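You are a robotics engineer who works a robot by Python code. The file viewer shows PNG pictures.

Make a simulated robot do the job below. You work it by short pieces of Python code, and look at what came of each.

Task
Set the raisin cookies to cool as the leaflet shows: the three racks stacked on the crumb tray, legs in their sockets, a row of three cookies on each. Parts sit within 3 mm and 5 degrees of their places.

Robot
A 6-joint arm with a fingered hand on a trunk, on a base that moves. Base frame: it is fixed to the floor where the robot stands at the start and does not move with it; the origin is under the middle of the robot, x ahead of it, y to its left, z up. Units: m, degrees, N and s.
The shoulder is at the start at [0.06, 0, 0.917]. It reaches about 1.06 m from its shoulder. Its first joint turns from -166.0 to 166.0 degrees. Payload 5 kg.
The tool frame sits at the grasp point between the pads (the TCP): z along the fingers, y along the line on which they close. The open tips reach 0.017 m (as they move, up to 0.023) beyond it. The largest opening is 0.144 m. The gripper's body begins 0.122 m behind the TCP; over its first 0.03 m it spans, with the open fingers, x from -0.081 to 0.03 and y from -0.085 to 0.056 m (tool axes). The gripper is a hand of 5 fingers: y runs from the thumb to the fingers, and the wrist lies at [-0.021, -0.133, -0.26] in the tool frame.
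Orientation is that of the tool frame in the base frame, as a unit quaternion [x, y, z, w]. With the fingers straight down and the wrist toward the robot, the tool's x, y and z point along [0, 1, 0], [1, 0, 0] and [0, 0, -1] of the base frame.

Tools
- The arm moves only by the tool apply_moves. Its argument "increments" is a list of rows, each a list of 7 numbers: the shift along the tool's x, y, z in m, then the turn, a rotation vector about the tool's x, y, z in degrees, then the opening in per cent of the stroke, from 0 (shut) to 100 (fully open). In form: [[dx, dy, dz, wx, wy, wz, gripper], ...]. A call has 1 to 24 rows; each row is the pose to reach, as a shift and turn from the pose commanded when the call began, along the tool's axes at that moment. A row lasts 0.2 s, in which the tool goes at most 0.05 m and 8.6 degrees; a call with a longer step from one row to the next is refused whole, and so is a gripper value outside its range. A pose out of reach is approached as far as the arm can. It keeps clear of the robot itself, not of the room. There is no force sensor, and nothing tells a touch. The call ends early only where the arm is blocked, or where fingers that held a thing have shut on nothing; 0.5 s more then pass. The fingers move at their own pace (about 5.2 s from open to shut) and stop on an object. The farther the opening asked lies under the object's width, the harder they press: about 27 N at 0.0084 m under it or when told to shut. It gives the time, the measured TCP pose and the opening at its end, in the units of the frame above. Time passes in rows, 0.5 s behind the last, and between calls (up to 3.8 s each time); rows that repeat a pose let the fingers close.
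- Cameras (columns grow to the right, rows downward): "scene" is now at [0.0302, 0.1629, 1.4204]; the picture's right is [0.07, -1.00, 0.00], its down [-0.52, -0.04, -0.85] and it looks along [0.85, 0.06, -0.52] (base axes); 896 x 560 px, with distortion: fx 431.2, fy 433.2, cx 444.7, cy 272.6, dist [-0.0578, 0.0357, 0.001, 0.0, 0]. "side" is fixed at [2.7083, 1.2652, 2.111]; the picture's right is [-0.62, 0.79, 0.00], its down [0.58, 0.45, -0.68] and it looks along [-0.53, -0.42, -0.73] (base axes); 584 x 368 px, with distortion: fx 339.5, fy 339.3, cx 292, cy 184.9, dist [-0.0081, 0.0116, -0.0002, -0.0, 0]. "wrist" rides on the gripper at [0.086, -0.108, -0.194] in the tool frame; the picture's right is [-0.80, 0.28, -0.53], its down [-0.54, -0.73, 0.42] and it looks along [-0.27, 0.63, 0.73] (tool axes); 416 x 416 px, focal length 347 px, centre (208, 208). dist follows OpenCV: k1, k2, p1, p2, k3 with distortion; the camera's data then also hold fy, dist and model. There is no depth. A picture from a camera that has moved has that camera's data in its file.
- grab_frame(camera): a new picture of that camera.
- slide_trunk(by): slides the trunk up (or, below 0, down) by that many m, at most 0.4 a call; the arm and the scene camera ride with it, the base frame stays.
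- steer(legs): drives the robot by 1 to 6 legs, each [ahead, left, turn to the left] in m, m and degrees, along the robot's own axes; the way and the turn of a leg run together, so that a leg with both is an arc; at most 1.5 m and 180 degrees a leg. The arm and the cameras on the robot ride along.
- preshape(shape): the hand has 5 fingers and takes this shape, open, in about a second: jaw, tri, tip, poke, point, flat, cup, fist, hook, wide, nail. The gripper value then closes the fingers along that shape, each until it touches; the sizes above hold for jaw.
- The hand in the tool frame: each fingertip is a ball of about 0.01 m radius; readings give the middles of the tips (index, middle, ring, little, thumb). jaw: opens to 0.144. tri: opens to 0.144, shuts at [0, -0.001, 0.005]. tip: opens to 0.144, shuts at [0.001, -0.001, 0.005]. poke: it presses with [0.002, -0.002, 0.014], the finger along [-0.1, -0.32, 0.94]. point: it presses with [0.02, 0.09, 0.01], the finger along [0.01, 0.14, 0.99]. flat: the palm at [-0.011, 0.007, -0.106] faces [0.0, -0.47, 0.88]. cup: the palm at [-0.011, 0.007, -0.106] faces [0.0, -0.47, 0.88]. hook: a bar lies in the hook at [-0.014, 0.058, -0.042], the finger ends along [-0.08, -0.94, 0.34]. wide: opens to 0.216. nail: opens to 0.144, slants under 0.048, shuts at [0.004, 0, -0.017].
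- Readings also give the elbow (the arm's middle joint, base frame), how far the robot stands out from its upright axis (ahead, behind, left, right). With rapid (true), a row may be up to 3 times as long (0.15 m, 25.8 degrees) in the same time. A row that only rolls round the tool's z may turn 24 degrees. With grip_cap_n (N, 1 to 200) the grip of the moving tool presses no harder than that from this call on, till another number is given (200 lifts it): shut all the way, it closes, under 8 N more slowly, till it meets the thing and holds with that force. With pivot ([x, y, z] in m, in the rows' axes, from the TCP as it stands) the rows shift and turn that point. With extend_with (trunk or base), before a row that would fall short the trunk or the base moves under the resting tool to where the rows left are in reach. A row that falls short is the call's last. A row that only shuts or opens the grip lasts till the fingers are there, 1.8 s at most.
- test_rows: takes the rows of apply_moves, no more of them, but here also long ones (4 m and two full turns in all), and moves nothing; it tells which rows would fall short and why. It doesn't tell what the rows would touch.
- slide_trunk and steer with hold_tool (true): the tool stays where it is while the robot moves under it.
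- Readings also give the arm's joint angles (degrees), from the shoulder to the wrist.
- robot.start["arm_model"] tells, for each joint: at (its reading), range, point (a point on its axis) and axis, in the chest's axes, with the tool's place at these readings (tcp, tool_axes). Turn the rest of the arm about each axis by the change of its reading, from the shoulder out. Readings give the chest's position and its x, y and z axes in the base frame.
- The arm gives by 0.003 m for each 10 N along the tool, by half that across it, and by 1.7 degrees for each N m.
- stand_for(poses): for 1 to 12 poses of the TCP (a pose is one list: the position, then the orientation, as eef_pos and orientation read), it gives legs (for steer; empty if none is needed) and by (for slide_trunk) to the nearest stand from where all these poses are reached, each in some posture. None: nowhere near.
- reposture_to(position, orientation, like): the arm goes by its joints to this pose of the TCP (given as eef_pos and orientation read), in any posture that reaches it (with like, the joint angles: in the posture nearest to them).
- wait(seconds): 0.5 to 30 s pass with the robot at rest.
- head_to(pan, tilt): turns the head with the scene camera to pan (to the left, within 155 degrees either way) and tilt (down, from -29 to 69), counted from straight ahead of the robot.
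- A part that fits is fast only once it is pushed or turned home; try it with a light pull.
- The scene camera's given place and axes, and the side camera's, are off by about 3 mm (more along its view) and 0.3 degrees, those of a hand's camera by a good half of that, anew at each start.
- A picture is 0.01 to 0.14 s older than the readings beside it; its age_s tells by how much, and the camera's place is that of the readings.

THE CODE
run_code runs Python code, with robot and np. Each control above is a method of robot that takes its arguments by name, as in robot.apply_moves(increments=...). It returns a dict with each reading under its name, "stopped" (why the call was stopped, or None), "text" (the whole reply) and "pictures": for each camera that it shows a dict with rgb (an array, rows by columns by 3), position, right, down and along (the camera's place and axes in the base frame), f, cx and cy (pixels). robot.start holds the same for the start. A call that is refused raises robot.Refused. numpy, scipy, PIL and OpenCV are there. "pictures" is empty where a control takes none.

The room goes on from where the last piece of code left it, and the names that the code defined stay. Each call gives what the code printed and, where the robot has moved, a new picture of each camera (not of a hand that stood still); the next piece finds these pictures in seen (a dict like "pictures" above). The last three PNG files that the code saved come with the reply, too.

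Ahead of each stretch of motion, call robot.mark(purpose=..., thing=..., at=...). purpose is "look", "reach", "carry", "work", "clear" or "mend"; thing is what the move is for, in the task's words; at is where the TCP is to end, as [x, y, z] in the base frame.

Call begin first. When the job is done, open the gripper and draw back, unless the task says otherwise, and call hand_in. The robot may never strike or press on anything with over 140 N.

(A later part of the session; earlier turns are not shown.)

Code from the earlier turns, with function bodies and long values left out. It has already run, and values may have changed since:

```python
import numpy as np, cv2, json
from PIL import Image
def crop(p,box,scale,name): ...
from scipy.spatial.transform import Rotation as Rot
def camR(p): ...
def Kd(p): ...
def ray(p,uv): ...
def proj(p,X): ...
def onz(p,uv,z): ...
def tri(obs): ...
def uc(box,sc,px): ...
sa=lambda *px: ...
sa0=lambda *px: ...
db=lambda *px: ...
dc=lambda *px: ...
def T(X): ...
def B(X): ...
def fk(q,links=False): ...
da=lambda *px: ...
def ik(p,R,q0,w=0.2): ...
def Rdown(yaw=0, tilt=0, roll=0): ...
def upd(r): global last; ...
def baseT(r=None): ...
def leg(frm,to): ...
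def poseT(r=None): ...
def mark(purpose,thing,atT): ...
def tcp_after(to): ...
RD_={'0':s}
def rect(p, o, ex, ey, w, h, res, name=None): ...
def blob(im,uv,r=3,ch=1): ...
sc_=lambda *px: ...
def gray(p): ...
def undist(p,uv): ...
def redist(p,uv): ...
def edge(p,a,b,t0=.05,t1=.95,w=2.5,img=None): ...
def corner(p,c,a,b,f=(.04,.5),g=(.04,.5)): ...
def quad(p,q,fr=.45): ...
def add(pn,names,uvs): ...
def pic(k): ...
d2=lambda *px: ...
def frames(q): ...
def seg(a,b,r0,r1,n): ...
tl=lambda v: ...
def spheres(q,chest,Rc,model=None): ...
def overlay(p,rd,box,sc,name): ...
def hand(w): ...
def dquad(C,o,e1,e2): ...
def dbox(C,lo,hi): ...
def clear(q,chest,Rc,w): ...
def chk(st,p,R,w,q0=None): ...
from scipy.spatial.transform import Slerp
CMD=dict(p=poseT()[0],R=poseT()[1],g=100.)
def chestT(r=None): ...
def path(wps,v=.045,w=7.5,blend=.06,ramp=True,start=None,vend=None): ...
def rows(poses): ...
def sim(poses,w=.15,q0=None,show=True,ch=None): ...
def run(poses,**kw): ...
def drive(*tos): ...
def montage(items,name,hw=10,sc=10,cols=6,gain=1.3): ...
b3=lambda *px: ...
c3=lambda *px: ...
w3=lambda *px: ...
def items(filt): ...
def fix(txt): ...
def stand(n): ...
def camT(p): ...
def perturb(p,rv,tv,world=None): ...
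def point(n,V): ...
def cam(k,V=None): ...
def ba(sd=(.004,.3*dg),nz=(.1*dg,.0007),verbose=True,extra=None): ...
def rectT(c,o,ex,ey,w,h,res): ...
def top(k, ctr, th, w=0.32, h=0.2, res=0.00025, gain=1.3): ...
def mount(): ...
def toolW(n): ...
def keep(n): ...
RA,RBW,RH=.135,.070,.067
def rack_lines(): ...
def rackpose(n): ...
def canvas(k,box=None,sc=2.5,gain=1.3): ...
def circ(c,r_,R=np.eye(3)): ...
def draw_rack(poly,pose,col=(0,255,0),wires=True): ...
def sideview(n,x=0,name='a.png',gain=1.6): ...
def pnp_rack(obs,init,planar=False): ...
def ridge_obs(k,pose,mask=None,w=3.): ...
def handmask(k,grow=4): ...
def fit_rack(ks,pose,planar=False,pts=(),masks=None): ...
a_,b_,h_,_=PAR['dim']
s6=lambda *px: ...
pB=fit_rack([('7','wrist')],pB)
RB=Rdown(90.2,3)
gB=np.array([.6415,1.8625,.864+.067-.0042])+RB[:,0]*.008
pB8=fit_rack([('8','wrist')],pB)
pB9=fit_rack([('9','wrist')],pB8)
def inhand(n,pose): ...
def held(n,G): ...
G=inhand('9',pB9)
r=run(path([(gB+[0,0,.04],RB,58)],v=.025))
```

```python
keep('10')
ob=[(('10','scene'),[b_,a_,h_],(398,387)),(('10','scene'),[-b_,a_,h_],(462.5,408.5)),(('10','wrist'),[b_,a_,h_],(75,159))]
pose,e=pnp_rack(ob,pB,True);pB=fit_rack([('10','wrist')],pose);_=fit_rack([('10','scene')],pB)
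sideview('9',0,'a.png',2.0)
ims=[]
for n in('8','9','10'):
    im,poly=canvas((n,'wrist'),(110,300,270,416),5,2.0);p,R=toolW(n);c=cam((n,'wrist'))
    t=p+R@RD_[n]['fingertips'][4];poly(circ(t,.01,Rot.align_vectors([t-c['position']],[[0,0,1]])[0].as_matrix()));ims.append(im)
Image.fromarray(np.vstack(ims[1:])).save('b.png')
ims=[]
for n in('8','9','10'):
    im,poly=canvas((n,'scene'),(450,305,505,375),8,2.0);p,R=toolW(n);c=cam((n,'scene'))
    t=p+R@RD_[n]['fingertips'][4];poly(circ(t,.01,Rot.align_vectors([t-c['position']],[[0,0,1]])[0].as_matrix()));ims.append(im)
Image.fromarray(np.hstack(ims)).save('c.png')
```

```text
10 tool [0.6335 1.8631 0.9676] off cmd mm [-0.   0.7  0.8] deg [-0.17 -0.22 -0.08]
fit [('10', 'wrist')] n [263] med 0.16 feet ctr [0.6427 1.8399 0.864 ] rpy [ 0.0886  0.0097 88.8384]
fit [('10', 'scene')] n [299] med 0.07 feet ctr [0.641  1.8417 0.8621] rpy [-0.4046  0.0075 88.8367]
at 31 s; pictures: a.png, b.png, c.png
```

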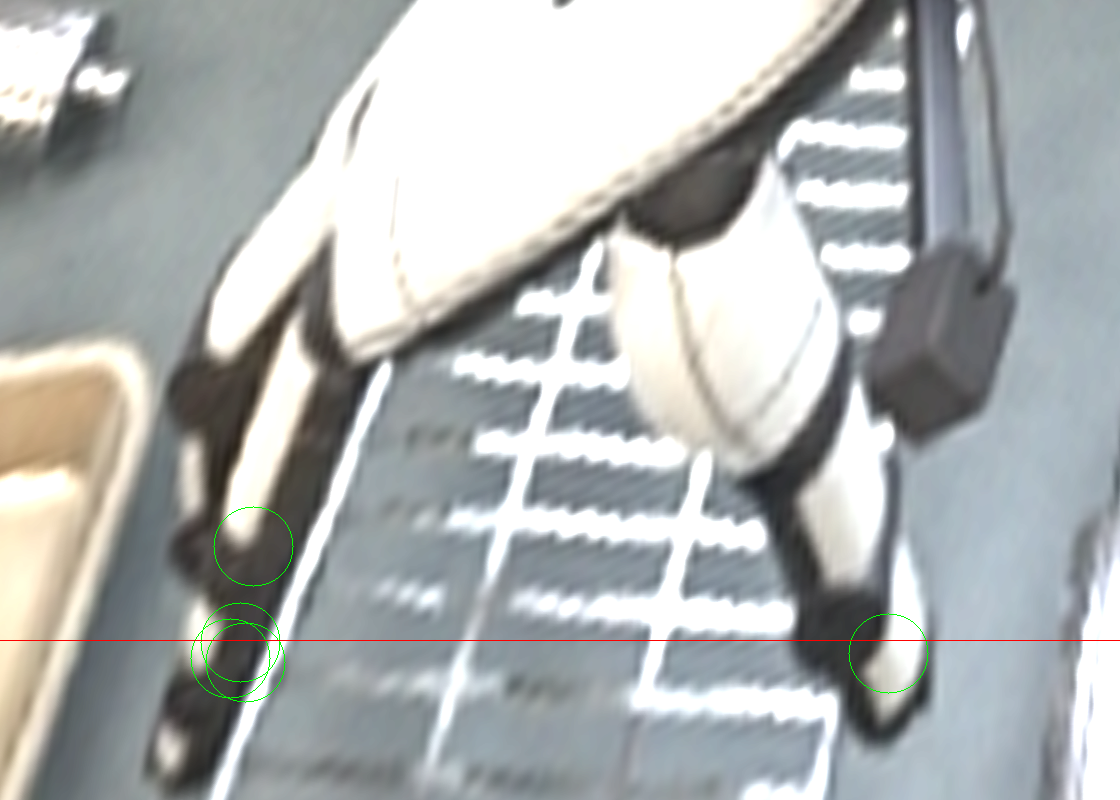

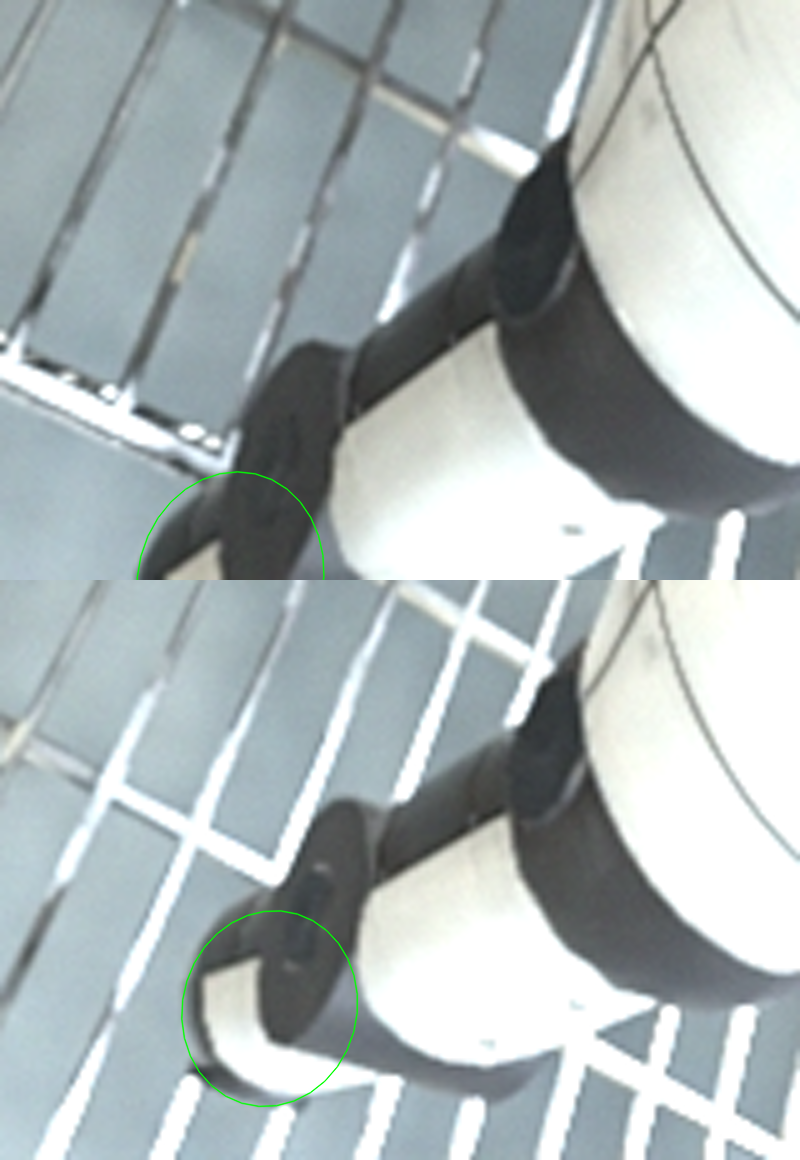

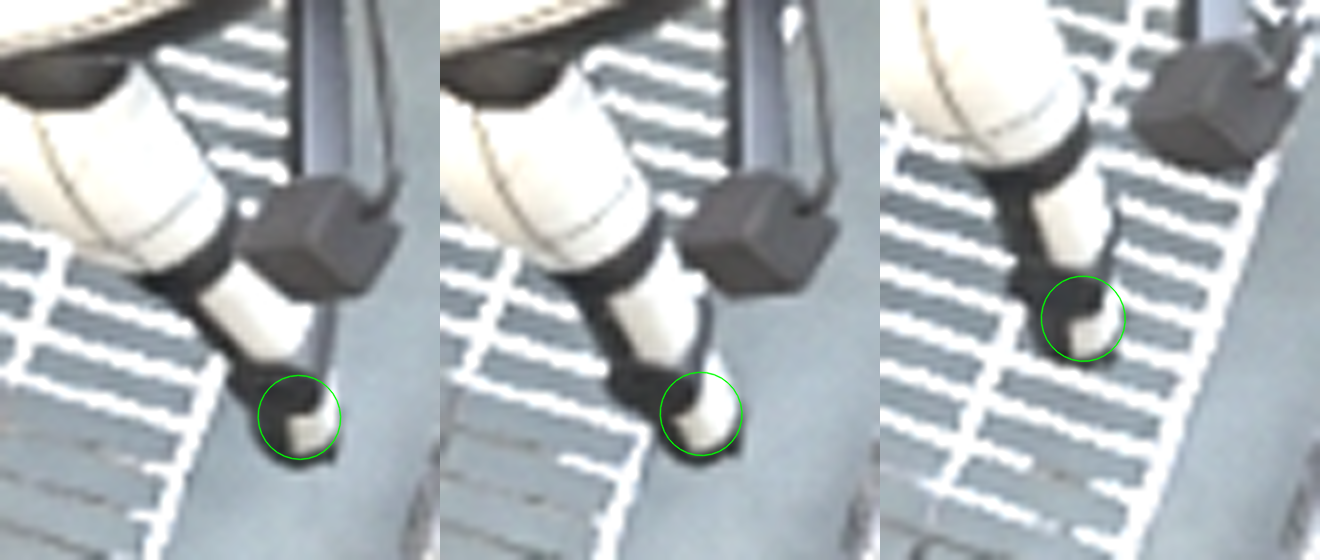

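```python
def grid_crop(k,box,sc,gain=2.0,gamma=1.0):
    im=pic(k)['rgb'][box[1]:box[3],box[0]:box[2]].astype(float)
    im=np.clip(255*(im/255)**gamma*gain,0,255).astype(np.uint8)
    return cv2.resize(im,None,fx=sc,fy=sc,interpolation=cv2.INTER_CUBIC)
Image.fromarray(np.vstack([np.hstack([grid_crop((n,'wrist'),(195,115,325,245),5,1.6,.7) for n in ns]) for ns in(('1','8'),('9','10'))])).save('a.png')
Image.fromarray(np.vstack([np.hstack([grid_crop((n,'wrist'),(130,300,260,416),5,1.6,.7) for n in ns]) for ns in(('2','8'),('9','10'))])).save('b.png')
Image.fromarray(np.vstack([grid_crop((n,'scene'),(385,290,505,370),10,1.4,.6) for n in('8','9')])).save('c.png')
```

```text
at 31 s; pictures: a.png, b.png, c.png
```

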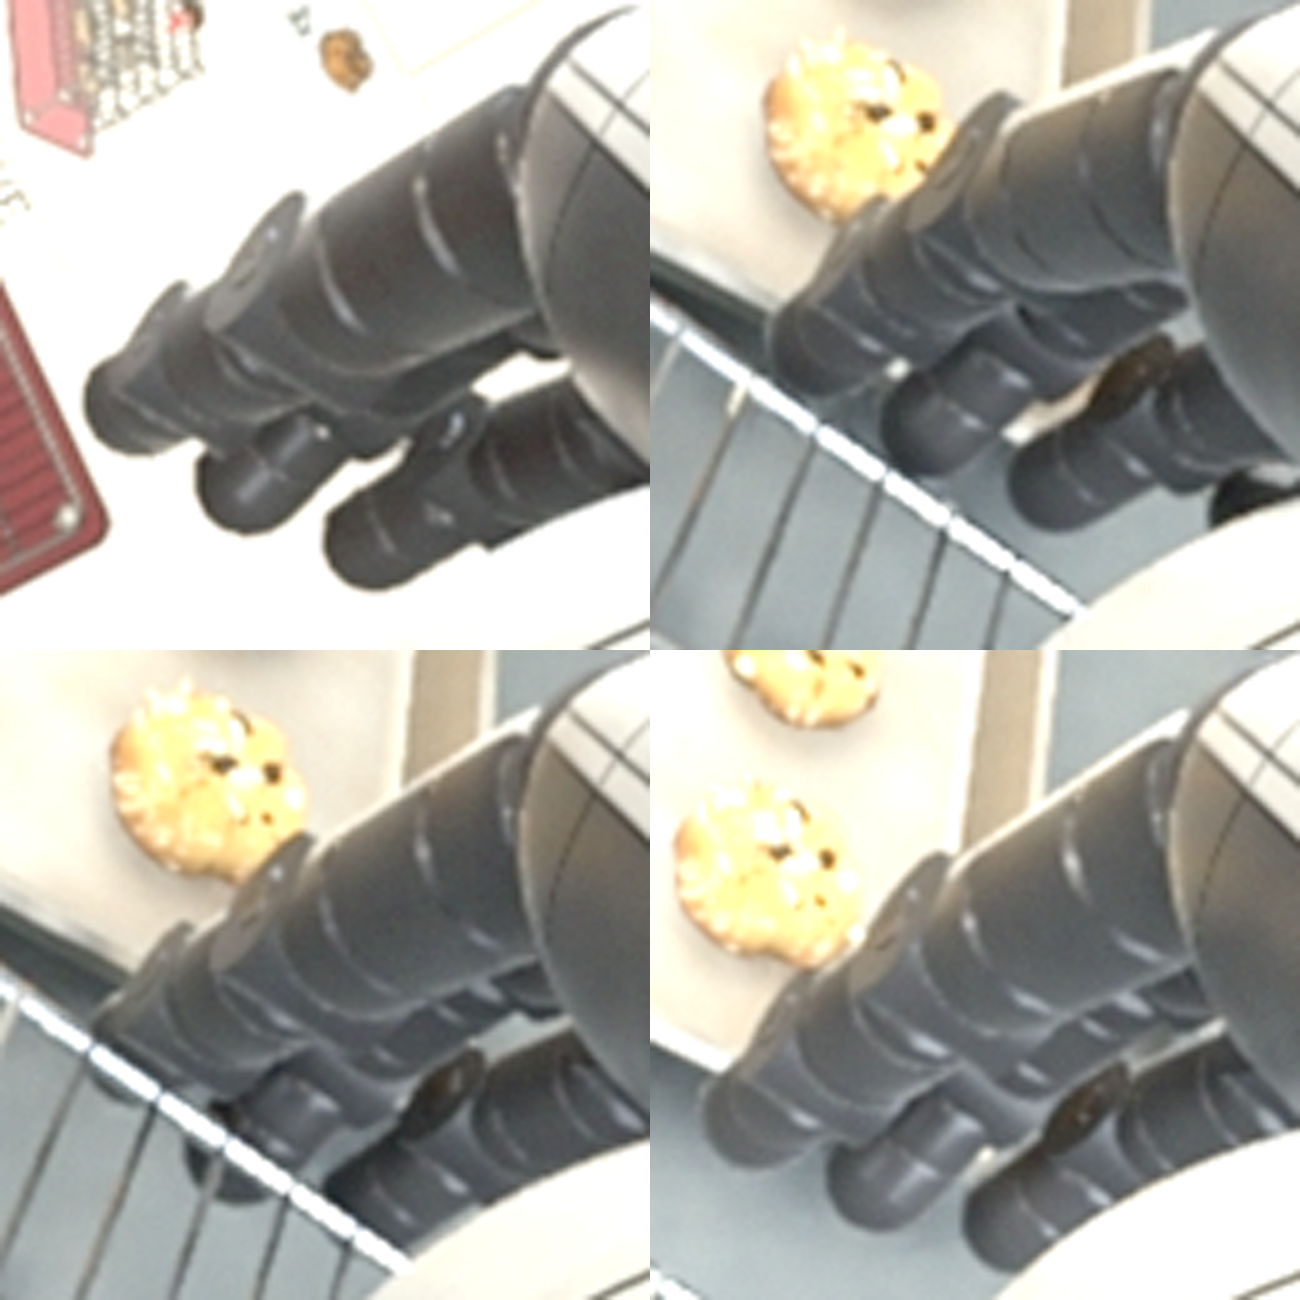

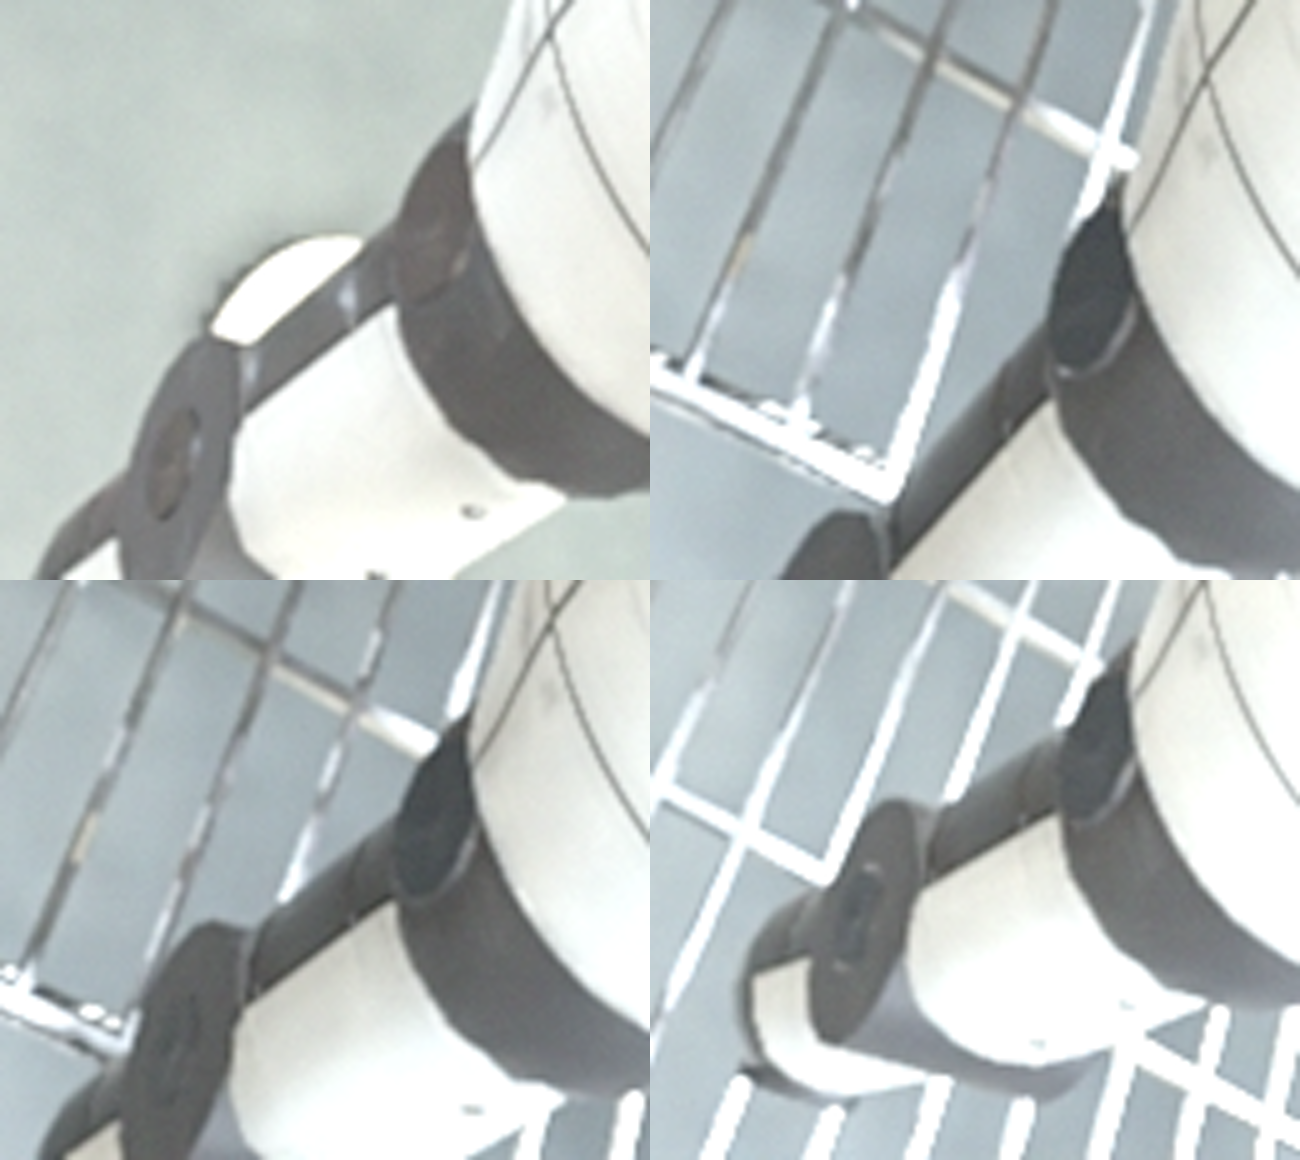

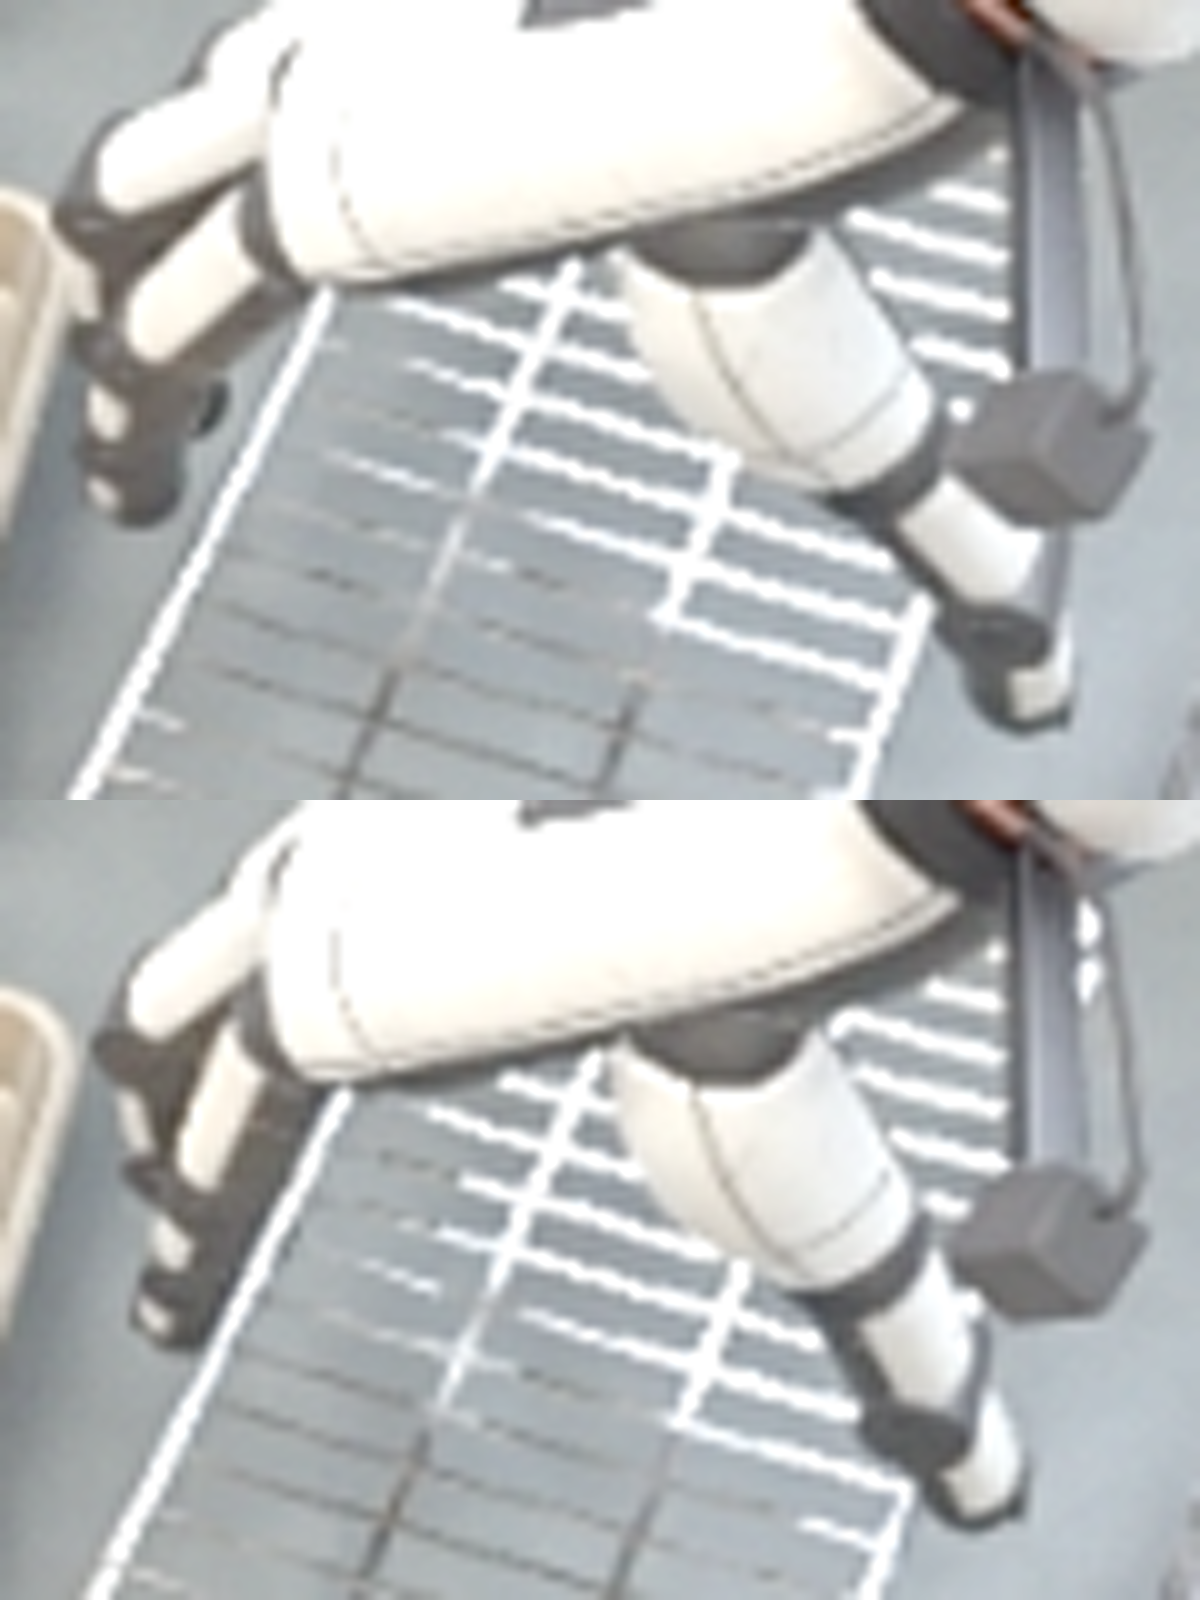

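```python
def onx(n,uv,x,c='wrist'):
    p,R=toolW(n);cc=cam((n,c));o=R.T@(cc['position']-p);d=R.T@ray(cc,uv);return o+d*(x-o[0])/d[0]
wb=lambda *px: uc((130,300),5,px)
def tt(n,obs):
    p,R=toolW(n);X,e=tri([(cam((n,c)),uv) for c,uv in obs]);return R.T@(X-p),e
print(tt('9',[('wrist',wb(176,1035-580)),('scene',uc((385,290),10,(915,1437-800)))]))
print(tt('10',[('wrist',wb(858-650,915-580)),('scene',uc((450,305),8,(1060-880,288)))]))
for n,ip,mcp in[('2',wb(173,463),wb(435,215)),('9',wb(176,455),wb(436,235)),('10',wb(208,335),wb(447,165)),('6',uc((0,0),2.5,(427,942)),uc((0,0),2.5,(546,868)))]:
    a=onx(n,ip,.0112);m=onx(n,mcp,.013);t=np.array(RD_[n]['fingertips'][4]);d=t-a
    print(n,'IP',a,'MCP',m,'tip',t,'len',np.hypot(d[1],d[2]),'splay',np.degrees(np.arctan2(-d[1],d[2])))
for n,uv in[('8',uc((385,290),10,(992,640))),('9',uc((385,290),10,(915,637))),('5',uc((380,220),8,(940,823)))]:
    a=onx(n,uv,.0112,'scene');t=np.array(RD_[n]['fingertips'][4]);d=t-a;print(n,'IP',a,t,np.hypot(d[1],d[2]),np.degrees(np.arctan2(-d[1],d[2])))
wa=lambda *px: uc((195,115),5,px)
for n,dip,pip in[('1',wa(153,325),wa(256,260)),('8',wa(852-650,250),wa(958-650,162)),('10',wa(780-650,1025-650),wa(898-650,920-650))]:
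    print(n,'index DIP',onx(n,dip,.018),'PIP',onx(n,pip,.019),RD_[n]['fingertips'][0])
```

```text
(array([ 0.0047, -0.0718, -0.0095]), [array([ 0.4, -0.9]), array([0.2, 0.1])])
(array([ 0.0114, -0.0642, -0.0218]), [array([-0.9,  1.2]), array([-0.3, -0.2])])
2 IP [ 0.0112 -0.076  -0.0233] MCP [ 0.013  -0.0575 -0.063 ] tip [ 0.0005 -0.083   0.003 ] len 0.027246108003917375 splay 14.865323247966996
9 IP [ 0.0112 -0.0752 -0.0241] MCP [ 0.013  -0.0594 -0.0647] tip [-0.0006 -0.0822  0.0033] len 0.028274219894630408 splay 14.322698725699981
10 IP [ 0.0112 -0.0635 -0.0219] MCP [ 0.013  -0.0529 -0.0633] tip [-0.0002 -0.0667  0.0058] len 0.02788608010887494 splay 6.596896394177003
6 IP [ 0.0112 -0.0686 -0.0251] MCP [ 0.013  -0.0597 -0.0658] tip [ 0.0002 -0.0659  0.0065] len 0.031694247764974065 splay -4.9154693053198635
8 IP [ 0.0112 -0.0891 -0.028 ] [ 0.0002 -0.0927 -0.0033] 0.024945791991187745 8.366393808079689
9 IP [ 0.0112 -0.0734 -0.0198] [-0.0006 -0.0822  0.0033] 0.024759216005790893 20.892610673146233
5 IP [ 0.0112 -0.0938 -0.0416] [ 0.     -0.0973 -0.0059] 0.03586789329795717 5.6439551410013316
1 index DIP [ 0.018   0.0752 -0.0181] PIP [ 0.019   0.0661 -0.0482] [0.0088, 0.0815, 0.005]
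8 index DIP [ 0.018   0.0867 -0.026 ] PIP [ 0.019   0.0826 -0.0541] [0.0094, 0.0904, -0.001]
10 index DIP [ 0.018   0.0655 -0.0162] PIP [ 0.019   0.0653 -0.0465] [0.0091, 0.0718, 0.0069]
at 31 s; pictures: none, as the robot has not moved
```

```python
RB=Rdown(88.9,0)
gB=np.array([.642,1.8403,.931-.009])+RB[:,0]*.006
mark('mend','rack',gB)
p0=CMD['p'].copy();R0_=CMD['R']
sl=Slerp([0,1],Rot.from_matrix([R0_,RB]))
up=gB+[0,0,.04]
ps=[(p0+(up-p0)*t,sl(t).as_matrix(),79) for t in(.15,.4,.65,.85,1)]+[(gB+[0,0,z],RB,79) for z in(.03,.017,.006,0)]
r=run(ps);print(r['fingertips'])
```

```text
t 33.5 at [0.6376 1.8393 0.9234] err mm [ 1.6 -1.1  1.4] deg [-0.46 -0.09  0.18] w 0.1707 q [-24.5, 25.5, 0.0, 115.4, 48.5, 44.9, -125.4] chest z 1.1765
[[0.0095, 0.0952, -0.0035], [-0.0152, 0.0966, -0.0032], [-0.0388, 0.0969, -0.0079], [-0.0594, 0.0902, -0.0335], [0.0003, -0.0952, -0.0052]]
at 33 s; pictures: scene, wrist, side
```

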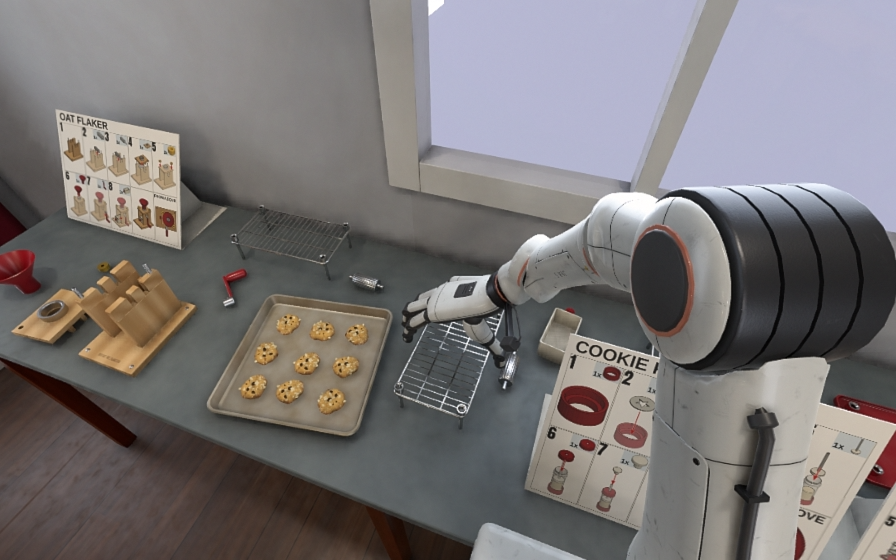

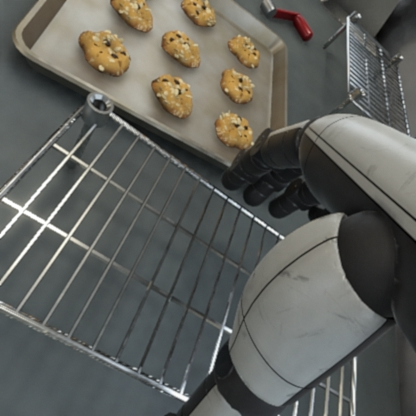

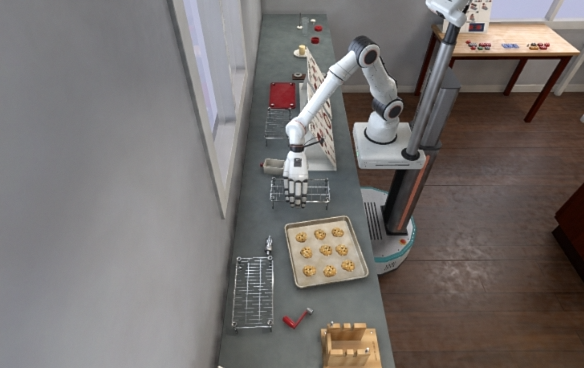

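```python
keep('11');pB11=fit_rack([('11','wrist')],pB)
def rim(n,pose):
    G=inhand(n,pose);print('rim in tool: near',G[0]+G[1]@[-RBW,0,RH],'far',G[0]+G[1]@[RBW,0,RH]);return G
G=rim('11',pB11)
r=run([(gB,RB,55)]*3,grip_cap_n=20);print(r['text'])
```

```text
11 tool [0.6371 1.8398 0.9234] off cmd mm [ 1.1 -0.6  1.4] deg [-0.44  0.    0.17]
fit [('11', 'wrist')] n [282] med 0.13 feet ctr [0.6418 1.8395 0.8641] rpy [ 0.4065 -0.2545 88.7979]
rim in tool: near [-0.0048 -0.0706 -0.0069] far [-0.0055  0.0694 -0.0086]
t 35.1 at [0.6367 1.8408 0.9232] err mm [0.7 0.4 1.2] deg [-0.57 -0.14  0.18] w 0.138 q [-24.6, 25.3, 0.0, 115.6, 48.5, 44.7, -125.1] chest z 1.1765
t: 35.1
eef_pos: [1.8404, 0.638, 0.9232]
orientation: [0.444, 0.896, -0.005, -0.001]
grip_width: 0.138
shape: wide
fingertips: [[0.0088, 0.082, 0.004], [-0.0146, 0.0774, 0.0057], [-0.0392, 0.08, -0.0001], [-0.0597, 0.073, -0.0234], [0.0004, -0.084, 0.0024]]
joint angles: [-24.6, 25.3, 0.0, 115.6, 48.5, 44.7, -125.1]
elbow: [1.492, 0.6776, 1.4785]
joints allow a turn about the tool's z of: [40.0, -70.0]
trunk travel left (down, up): [-0.585, 0.005]
robot x, y, heading: [1.2875, 0.8106, -52.5]
stands out: [0.563, 0.319, 0.437, 0.319]
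chest position: [1.2894, 0.8102, 1.1765]
chest axes: [[0.6111, -0.7915, -0.0008], [0.7915, 0.6111, -0.001], [0.0013, 0.0, 1.0]]
head pan, tilt: [20.0, 47.0]
at 35 s; pictures: scene, wrist, side
```

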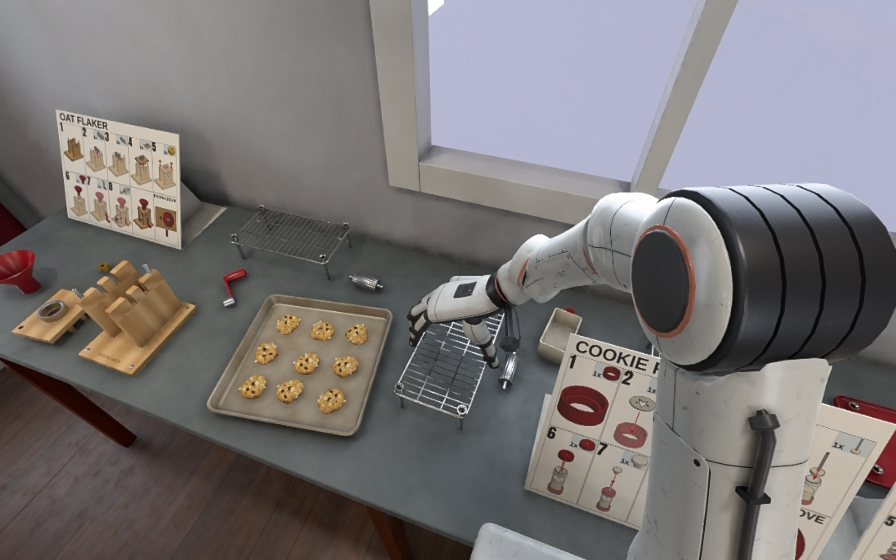

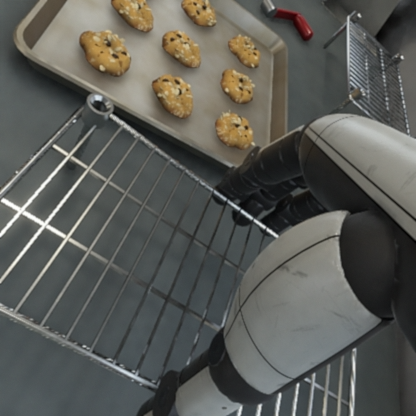

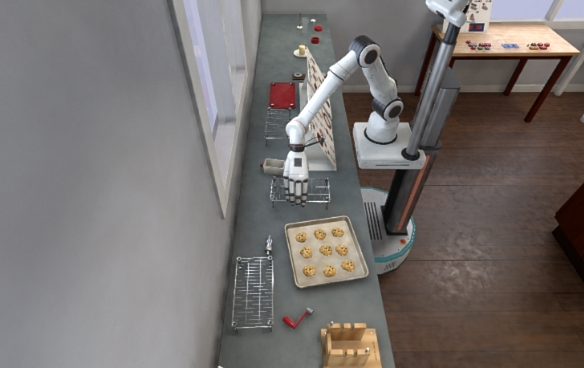

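```python
keep('12');pB12=fit_rack([('12','wrist')],pB11);G=rim('12',pB12)
Image.fromarray(np.vstack([grid_crop((n,'scene'),(390,290,520,375),9,1.4,.6) for n in('11','12')])).save('c.png')
im,poly=canvas(('12','wrist'),gain=1.6);draw_rack(poly,pB12,wires=False);Image.fromarray(im).save('a.png')
```

```text
12 tool [0.6354 1.8394 0.9236] off cmd mm [-0.6 -1.   1.6] deg [-0.6   0.04  0.13]
fit [('12', 'wrist')] n [249] med 0.12 feet ctr [0.6396 1.8375 0.8637] rpy [ 0.6065 -0.2133 88.3716]
rim in tool: near [-0.0041 -0.0721 -0.0061] far [-0.0057  0.0679 -0.0081]
at 35 s; pictures: c.png, a.png
```

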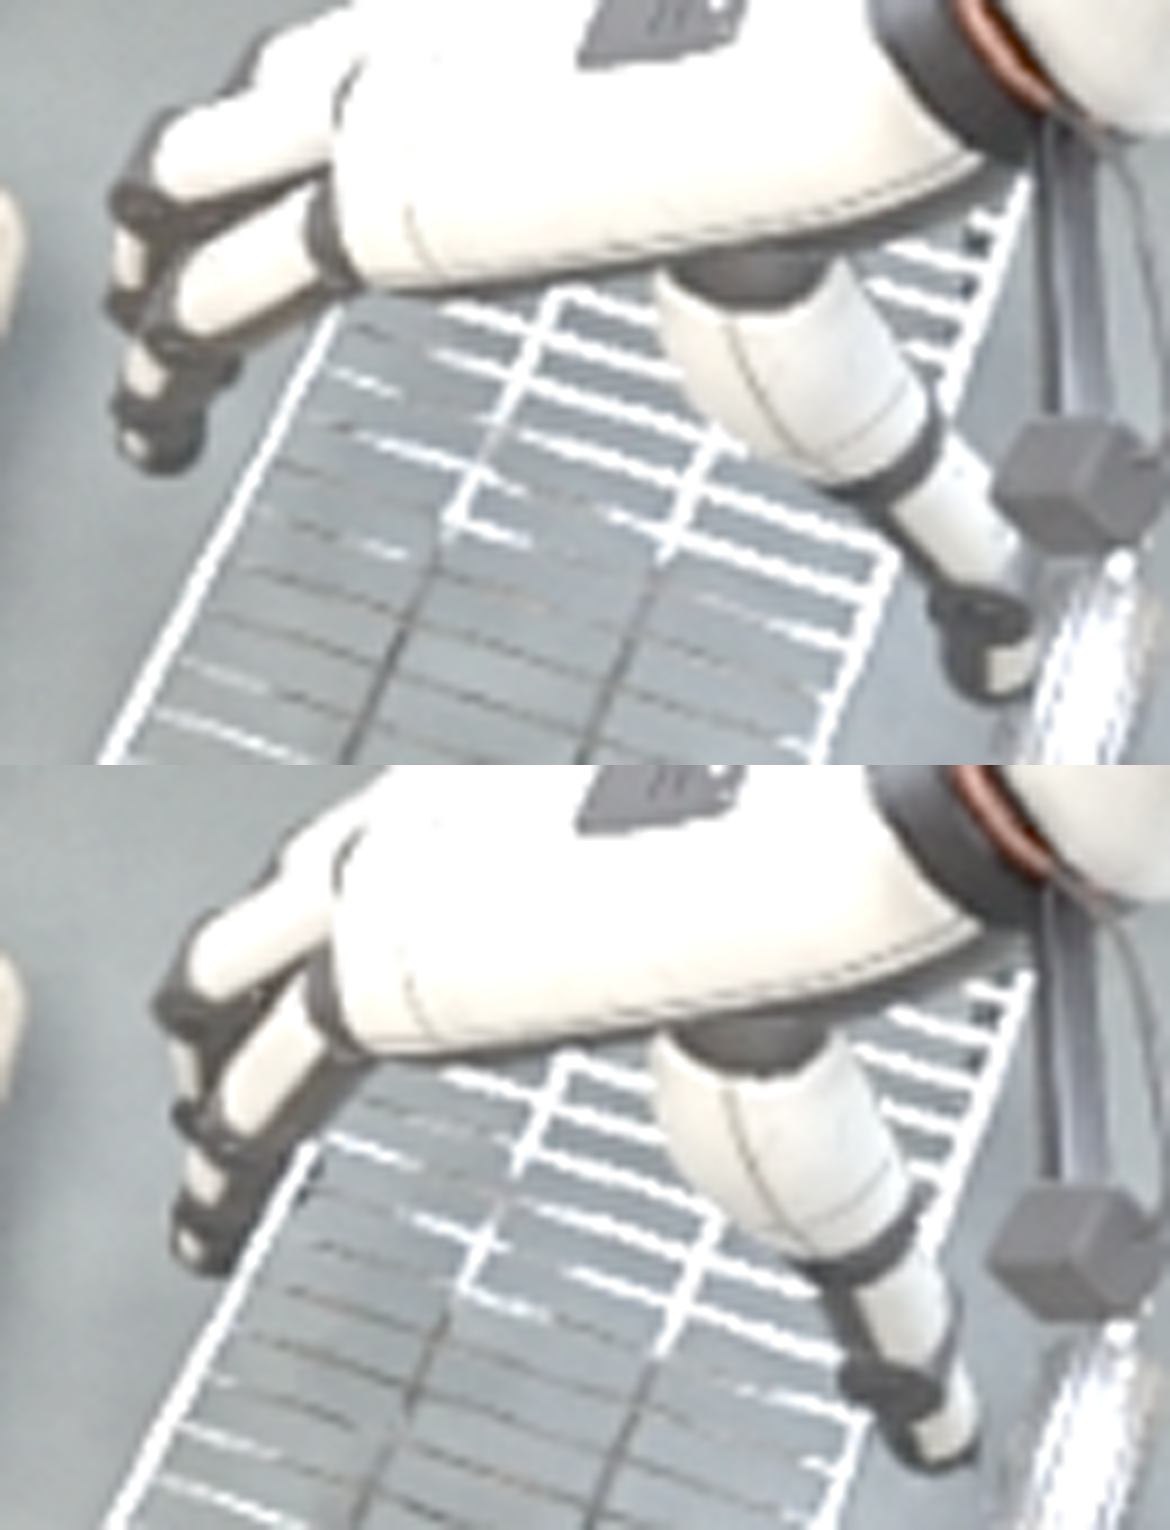

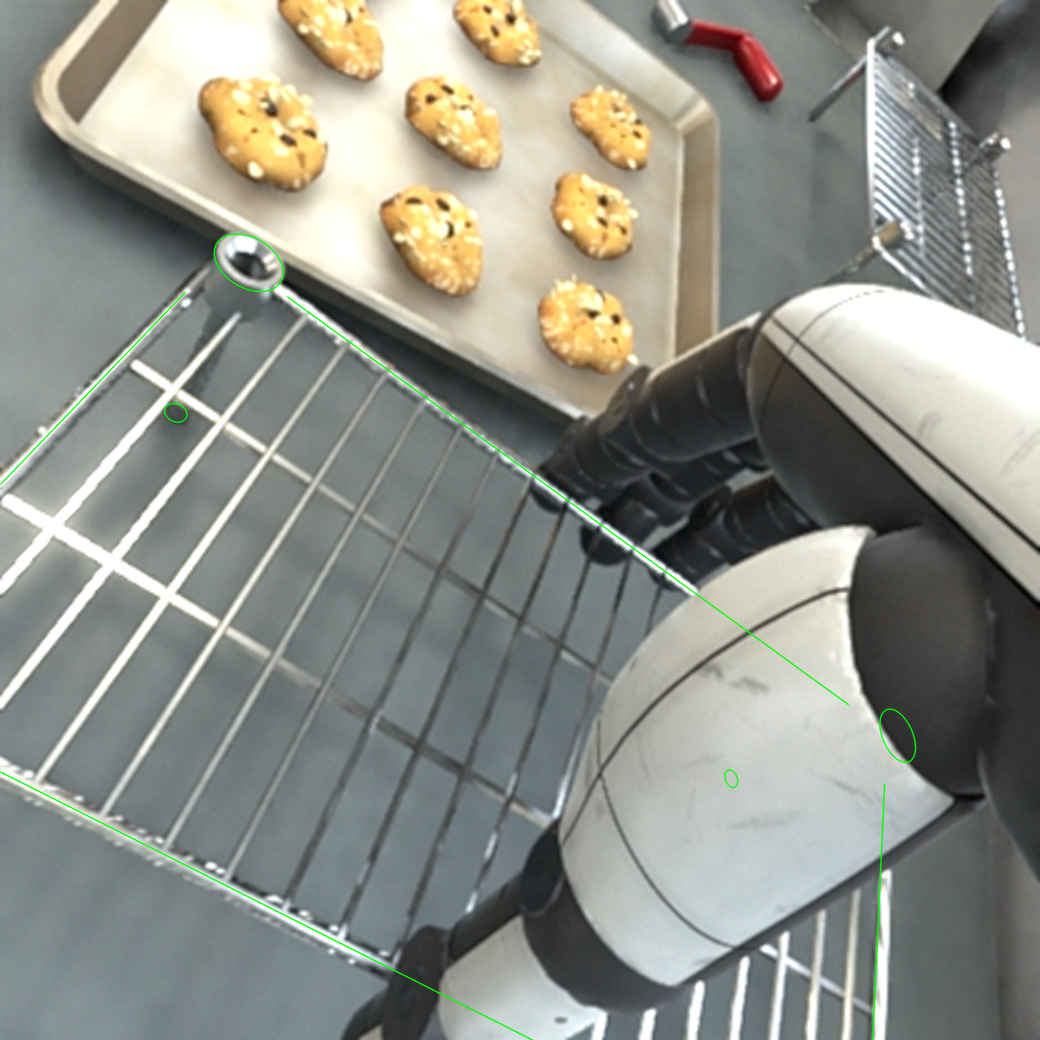

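```python
mark('carry','rack',[.741,.951,.935])
r=run([(gB+[0,0,z],RB,55) for z in(.003,.009,.018,.025)]);print(r['fingertips'])
```

```text
t 36.3 at [0.6366 1.841  0.9506] err mm [0.6 0.6 3.6] deg [-0.32 -0.4   0.03] w 0.129 q [-24.6, 22.2, 0.0, 115.5, 45.0, 46.6, -121.7] chest z 1.1766
[[0.0076, 0.0651, 0.0094], [-0.0156, 0.0663, 0.0064], [-0.0388, 0.0735, 0.0007], [-0.0601, 0.0713, -0.0215], [-0.001, -0.0545, 0.0076]]
at 36 s; pictures: scene, wrist, side
```

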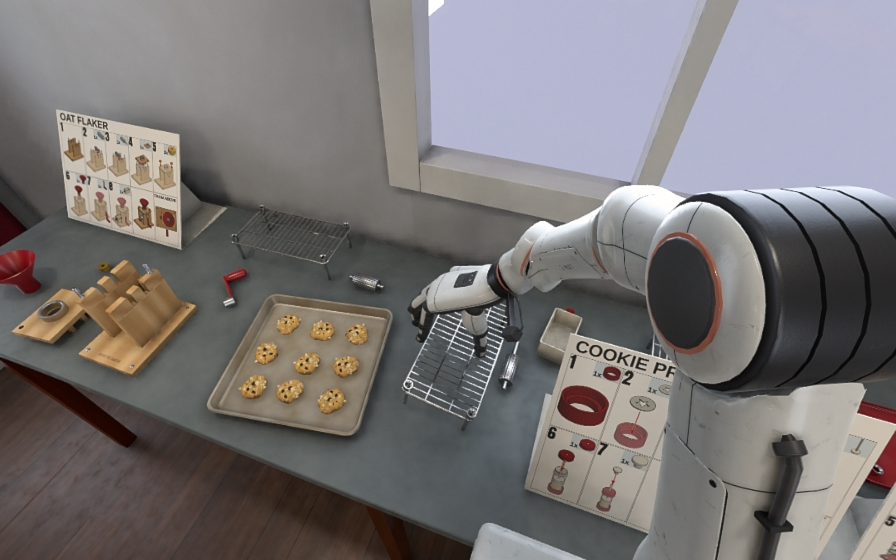

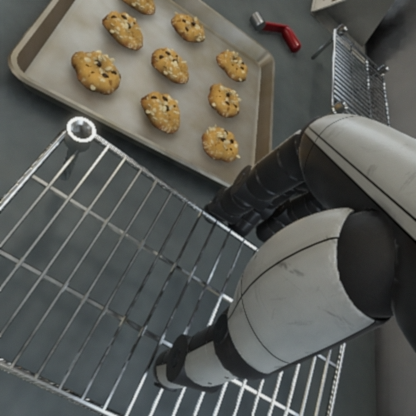

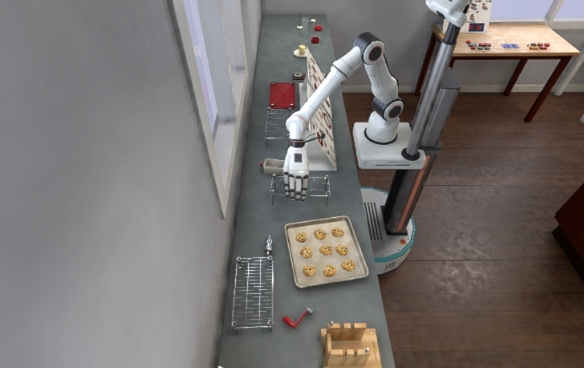

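```python
keep('13');pB13=fit_rack([('13','wrist')],held('13',G));G13=rim('13',pB13);_=fit_rack([('13','scene')],pB13)
im,poly=canvas(('13','wrist'),gain=1.6);draw_rack(poly,pB13,wires=True);Image.fromarray(im).save('a.png')
```

```text
13 tool [0.6364 1.8403 0.9509] off cmd mm [ 0.4 -0.1  3.9] deg [-0.34 -0.23  0.02]
Traceback (most recent call last):
  File "code41", line 2, in <module>
    keep('13');pB13=fit_rack([('13','wrist')],held('13',G));G13=rim('13',pB13);_=fit_rack([('13','scene')],pB13)
                    ~~~~~~~~^^^^^^^^^^^^^^^^^^^^^^^^^^^^^^^
  File "code27", line 51, in fit_rack
    r=least_squares(f,np.zeros(3 if planar else 6),loss='soft_l1',f_scale=.3,x_scale=.001);pose=mk(r.x)
  File "code27", line 50, in f
    return np.concatenate(res)
           ~~~~~~~~~~~~~~^^^^^
ValueError: need at least one array to concatenate
at 36 s; pictures: none, as the robot has not moved
```

```python
ob=[(('13','scene'),[b_,a_,h_],(407,383)),(('13','scene'),[-b_,a_,h_],(471,411.5)),(('13','wrist'),[b_,a_,h_],(81,129))]
pose,e=pnp_rack(ob,pB,True);print(e);pB=fit_rack([('13','wrist')],pose);_=fit_rack([('13','scene')],pB);_=rim('13',pB)
Image.fromarray(grid_crop(('13','scene'),(385,270,545,440),6,1.2,.7)).save('c.png')
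im,poly=canvas(('13','wrist'),gain=1.6);draw_rack(poly,pB,wires=False);Image.fromarray(im).save('a.png')
print(onz(cam(('13','scene')),(503,389),.877),onz(cam(('13','scene')),(517,340),.877))
```

```text
[-4.0803  4.3051 -4.9005 -1.8066 -0.6867  4.3979]
fit [('13', 'wrist')] n [169] med 0.57 feet ctr [0.633  1.8354 0.8663] rpy [ 6.8555 -0.3529 88.095 ]
fit [('13', 'scene')] n [94] med 0.47 feet ctr [0.5208 1.8057 1.0201] rpy [20.4822  4.5803 84.4116]
rim in tool: near [-0.0036 -0.0754  0.019 ] far [-0.0056  0.0646  0.0174]
[0.6099 1.7257 0.877 ] [0.7338 1.7262 0.877 ]
at 36 s; pictures: c.png, a.png
```

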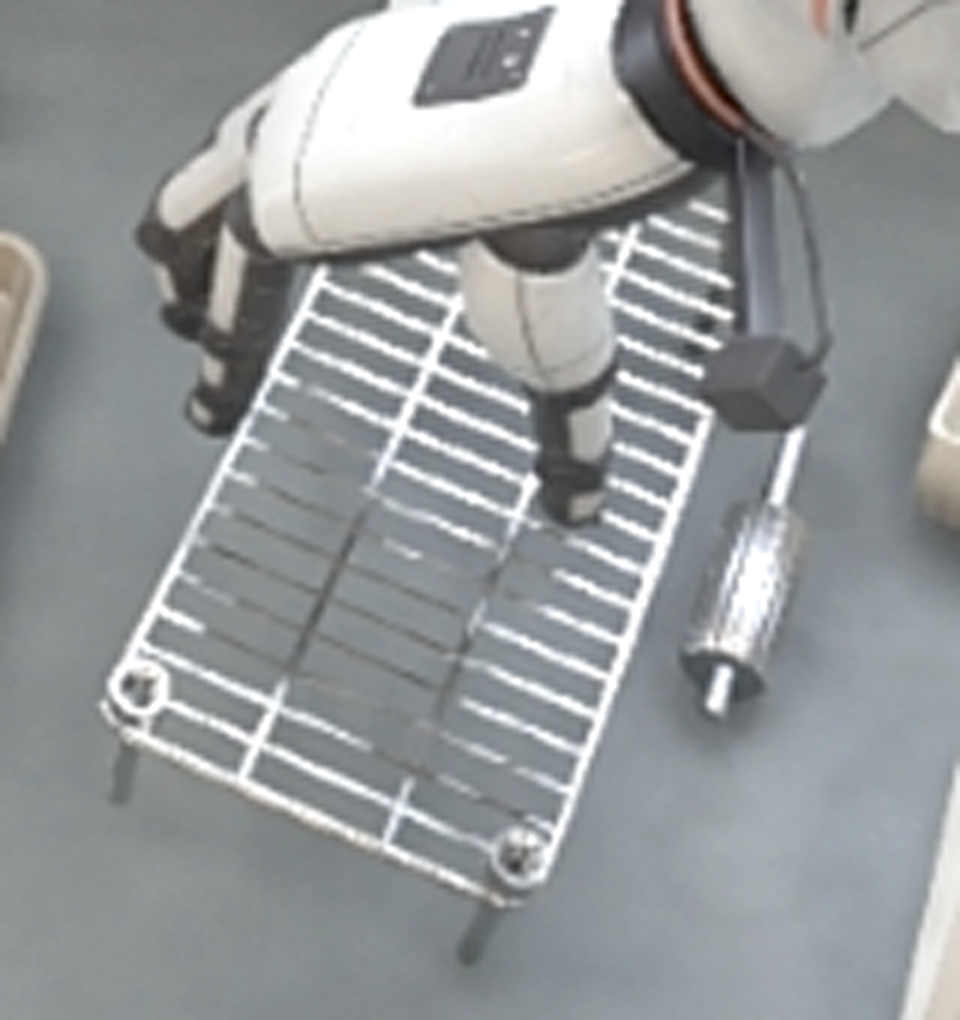

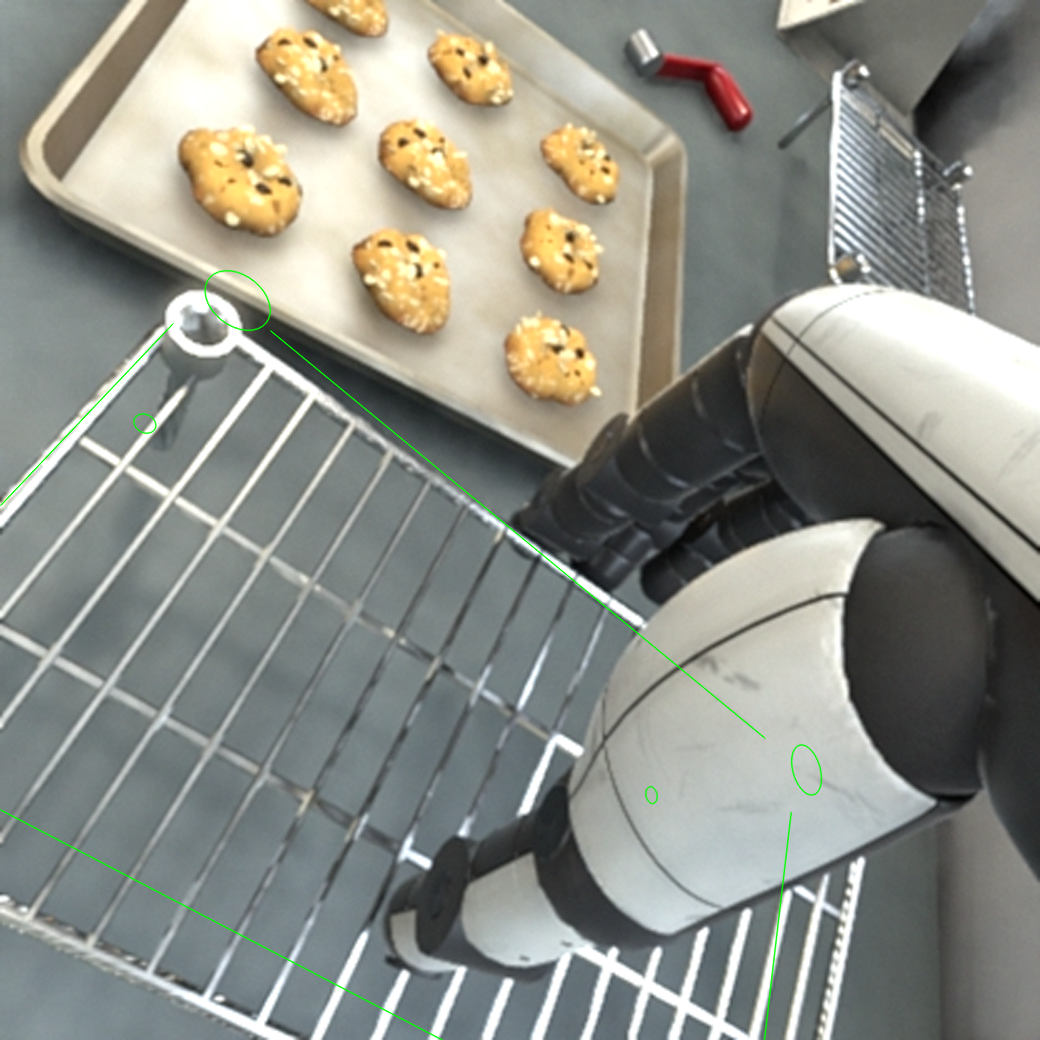

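```python
s13=lambda *px: uc((385,270),6,px)
ob=[(('13','scene'),[b_,a_,h_],s13(139,686)),(('13','scene'),[-b_,a_,h_],s13(522,851)),(('13','scene'),[b_,a_,0],s13(120,797)),(('13','scene'),[-b_,a_,0],s13(468,955)),(('13','wrist'),[b_,a_,h_],uc((0,0),2.5,(203,323)))]
pose,e=pnp_rack(ob,pB12,False);print(e);pB=fit_rack([('13','wrist')],pose);_=fit_rack([('13','scene')],pose);_=rim('13',pB)
im,poly=canvas(('13','wrist'),gain=1.6);draw_rack(poly,pB,wires=True);Image.fromarray(im).save('a.png')
```

```text
[ 0.3076 -0.2052 -0.3702  0.0713 -0.2305  0.1186  0.2549 -0.1226 -0.0522  0.0088]
fit [('13', 'wrist')] n [255] med 0.16 feet ctr [0.6412 1.8317 0.8744] rpy [ 0.2771 -9.5643 88.2115]
fit [('13', 'scene')] n [253] med 0.07 feet ctr [0.6402 1.8346 0.8724] rpy [-0.1347 -9.6139 88.3487]
rim in tool: near [-0.0042 -0.0885  0.0226] far [-0.006   0.0494 -0.0014]
at 36 s; pictures: a.png
```

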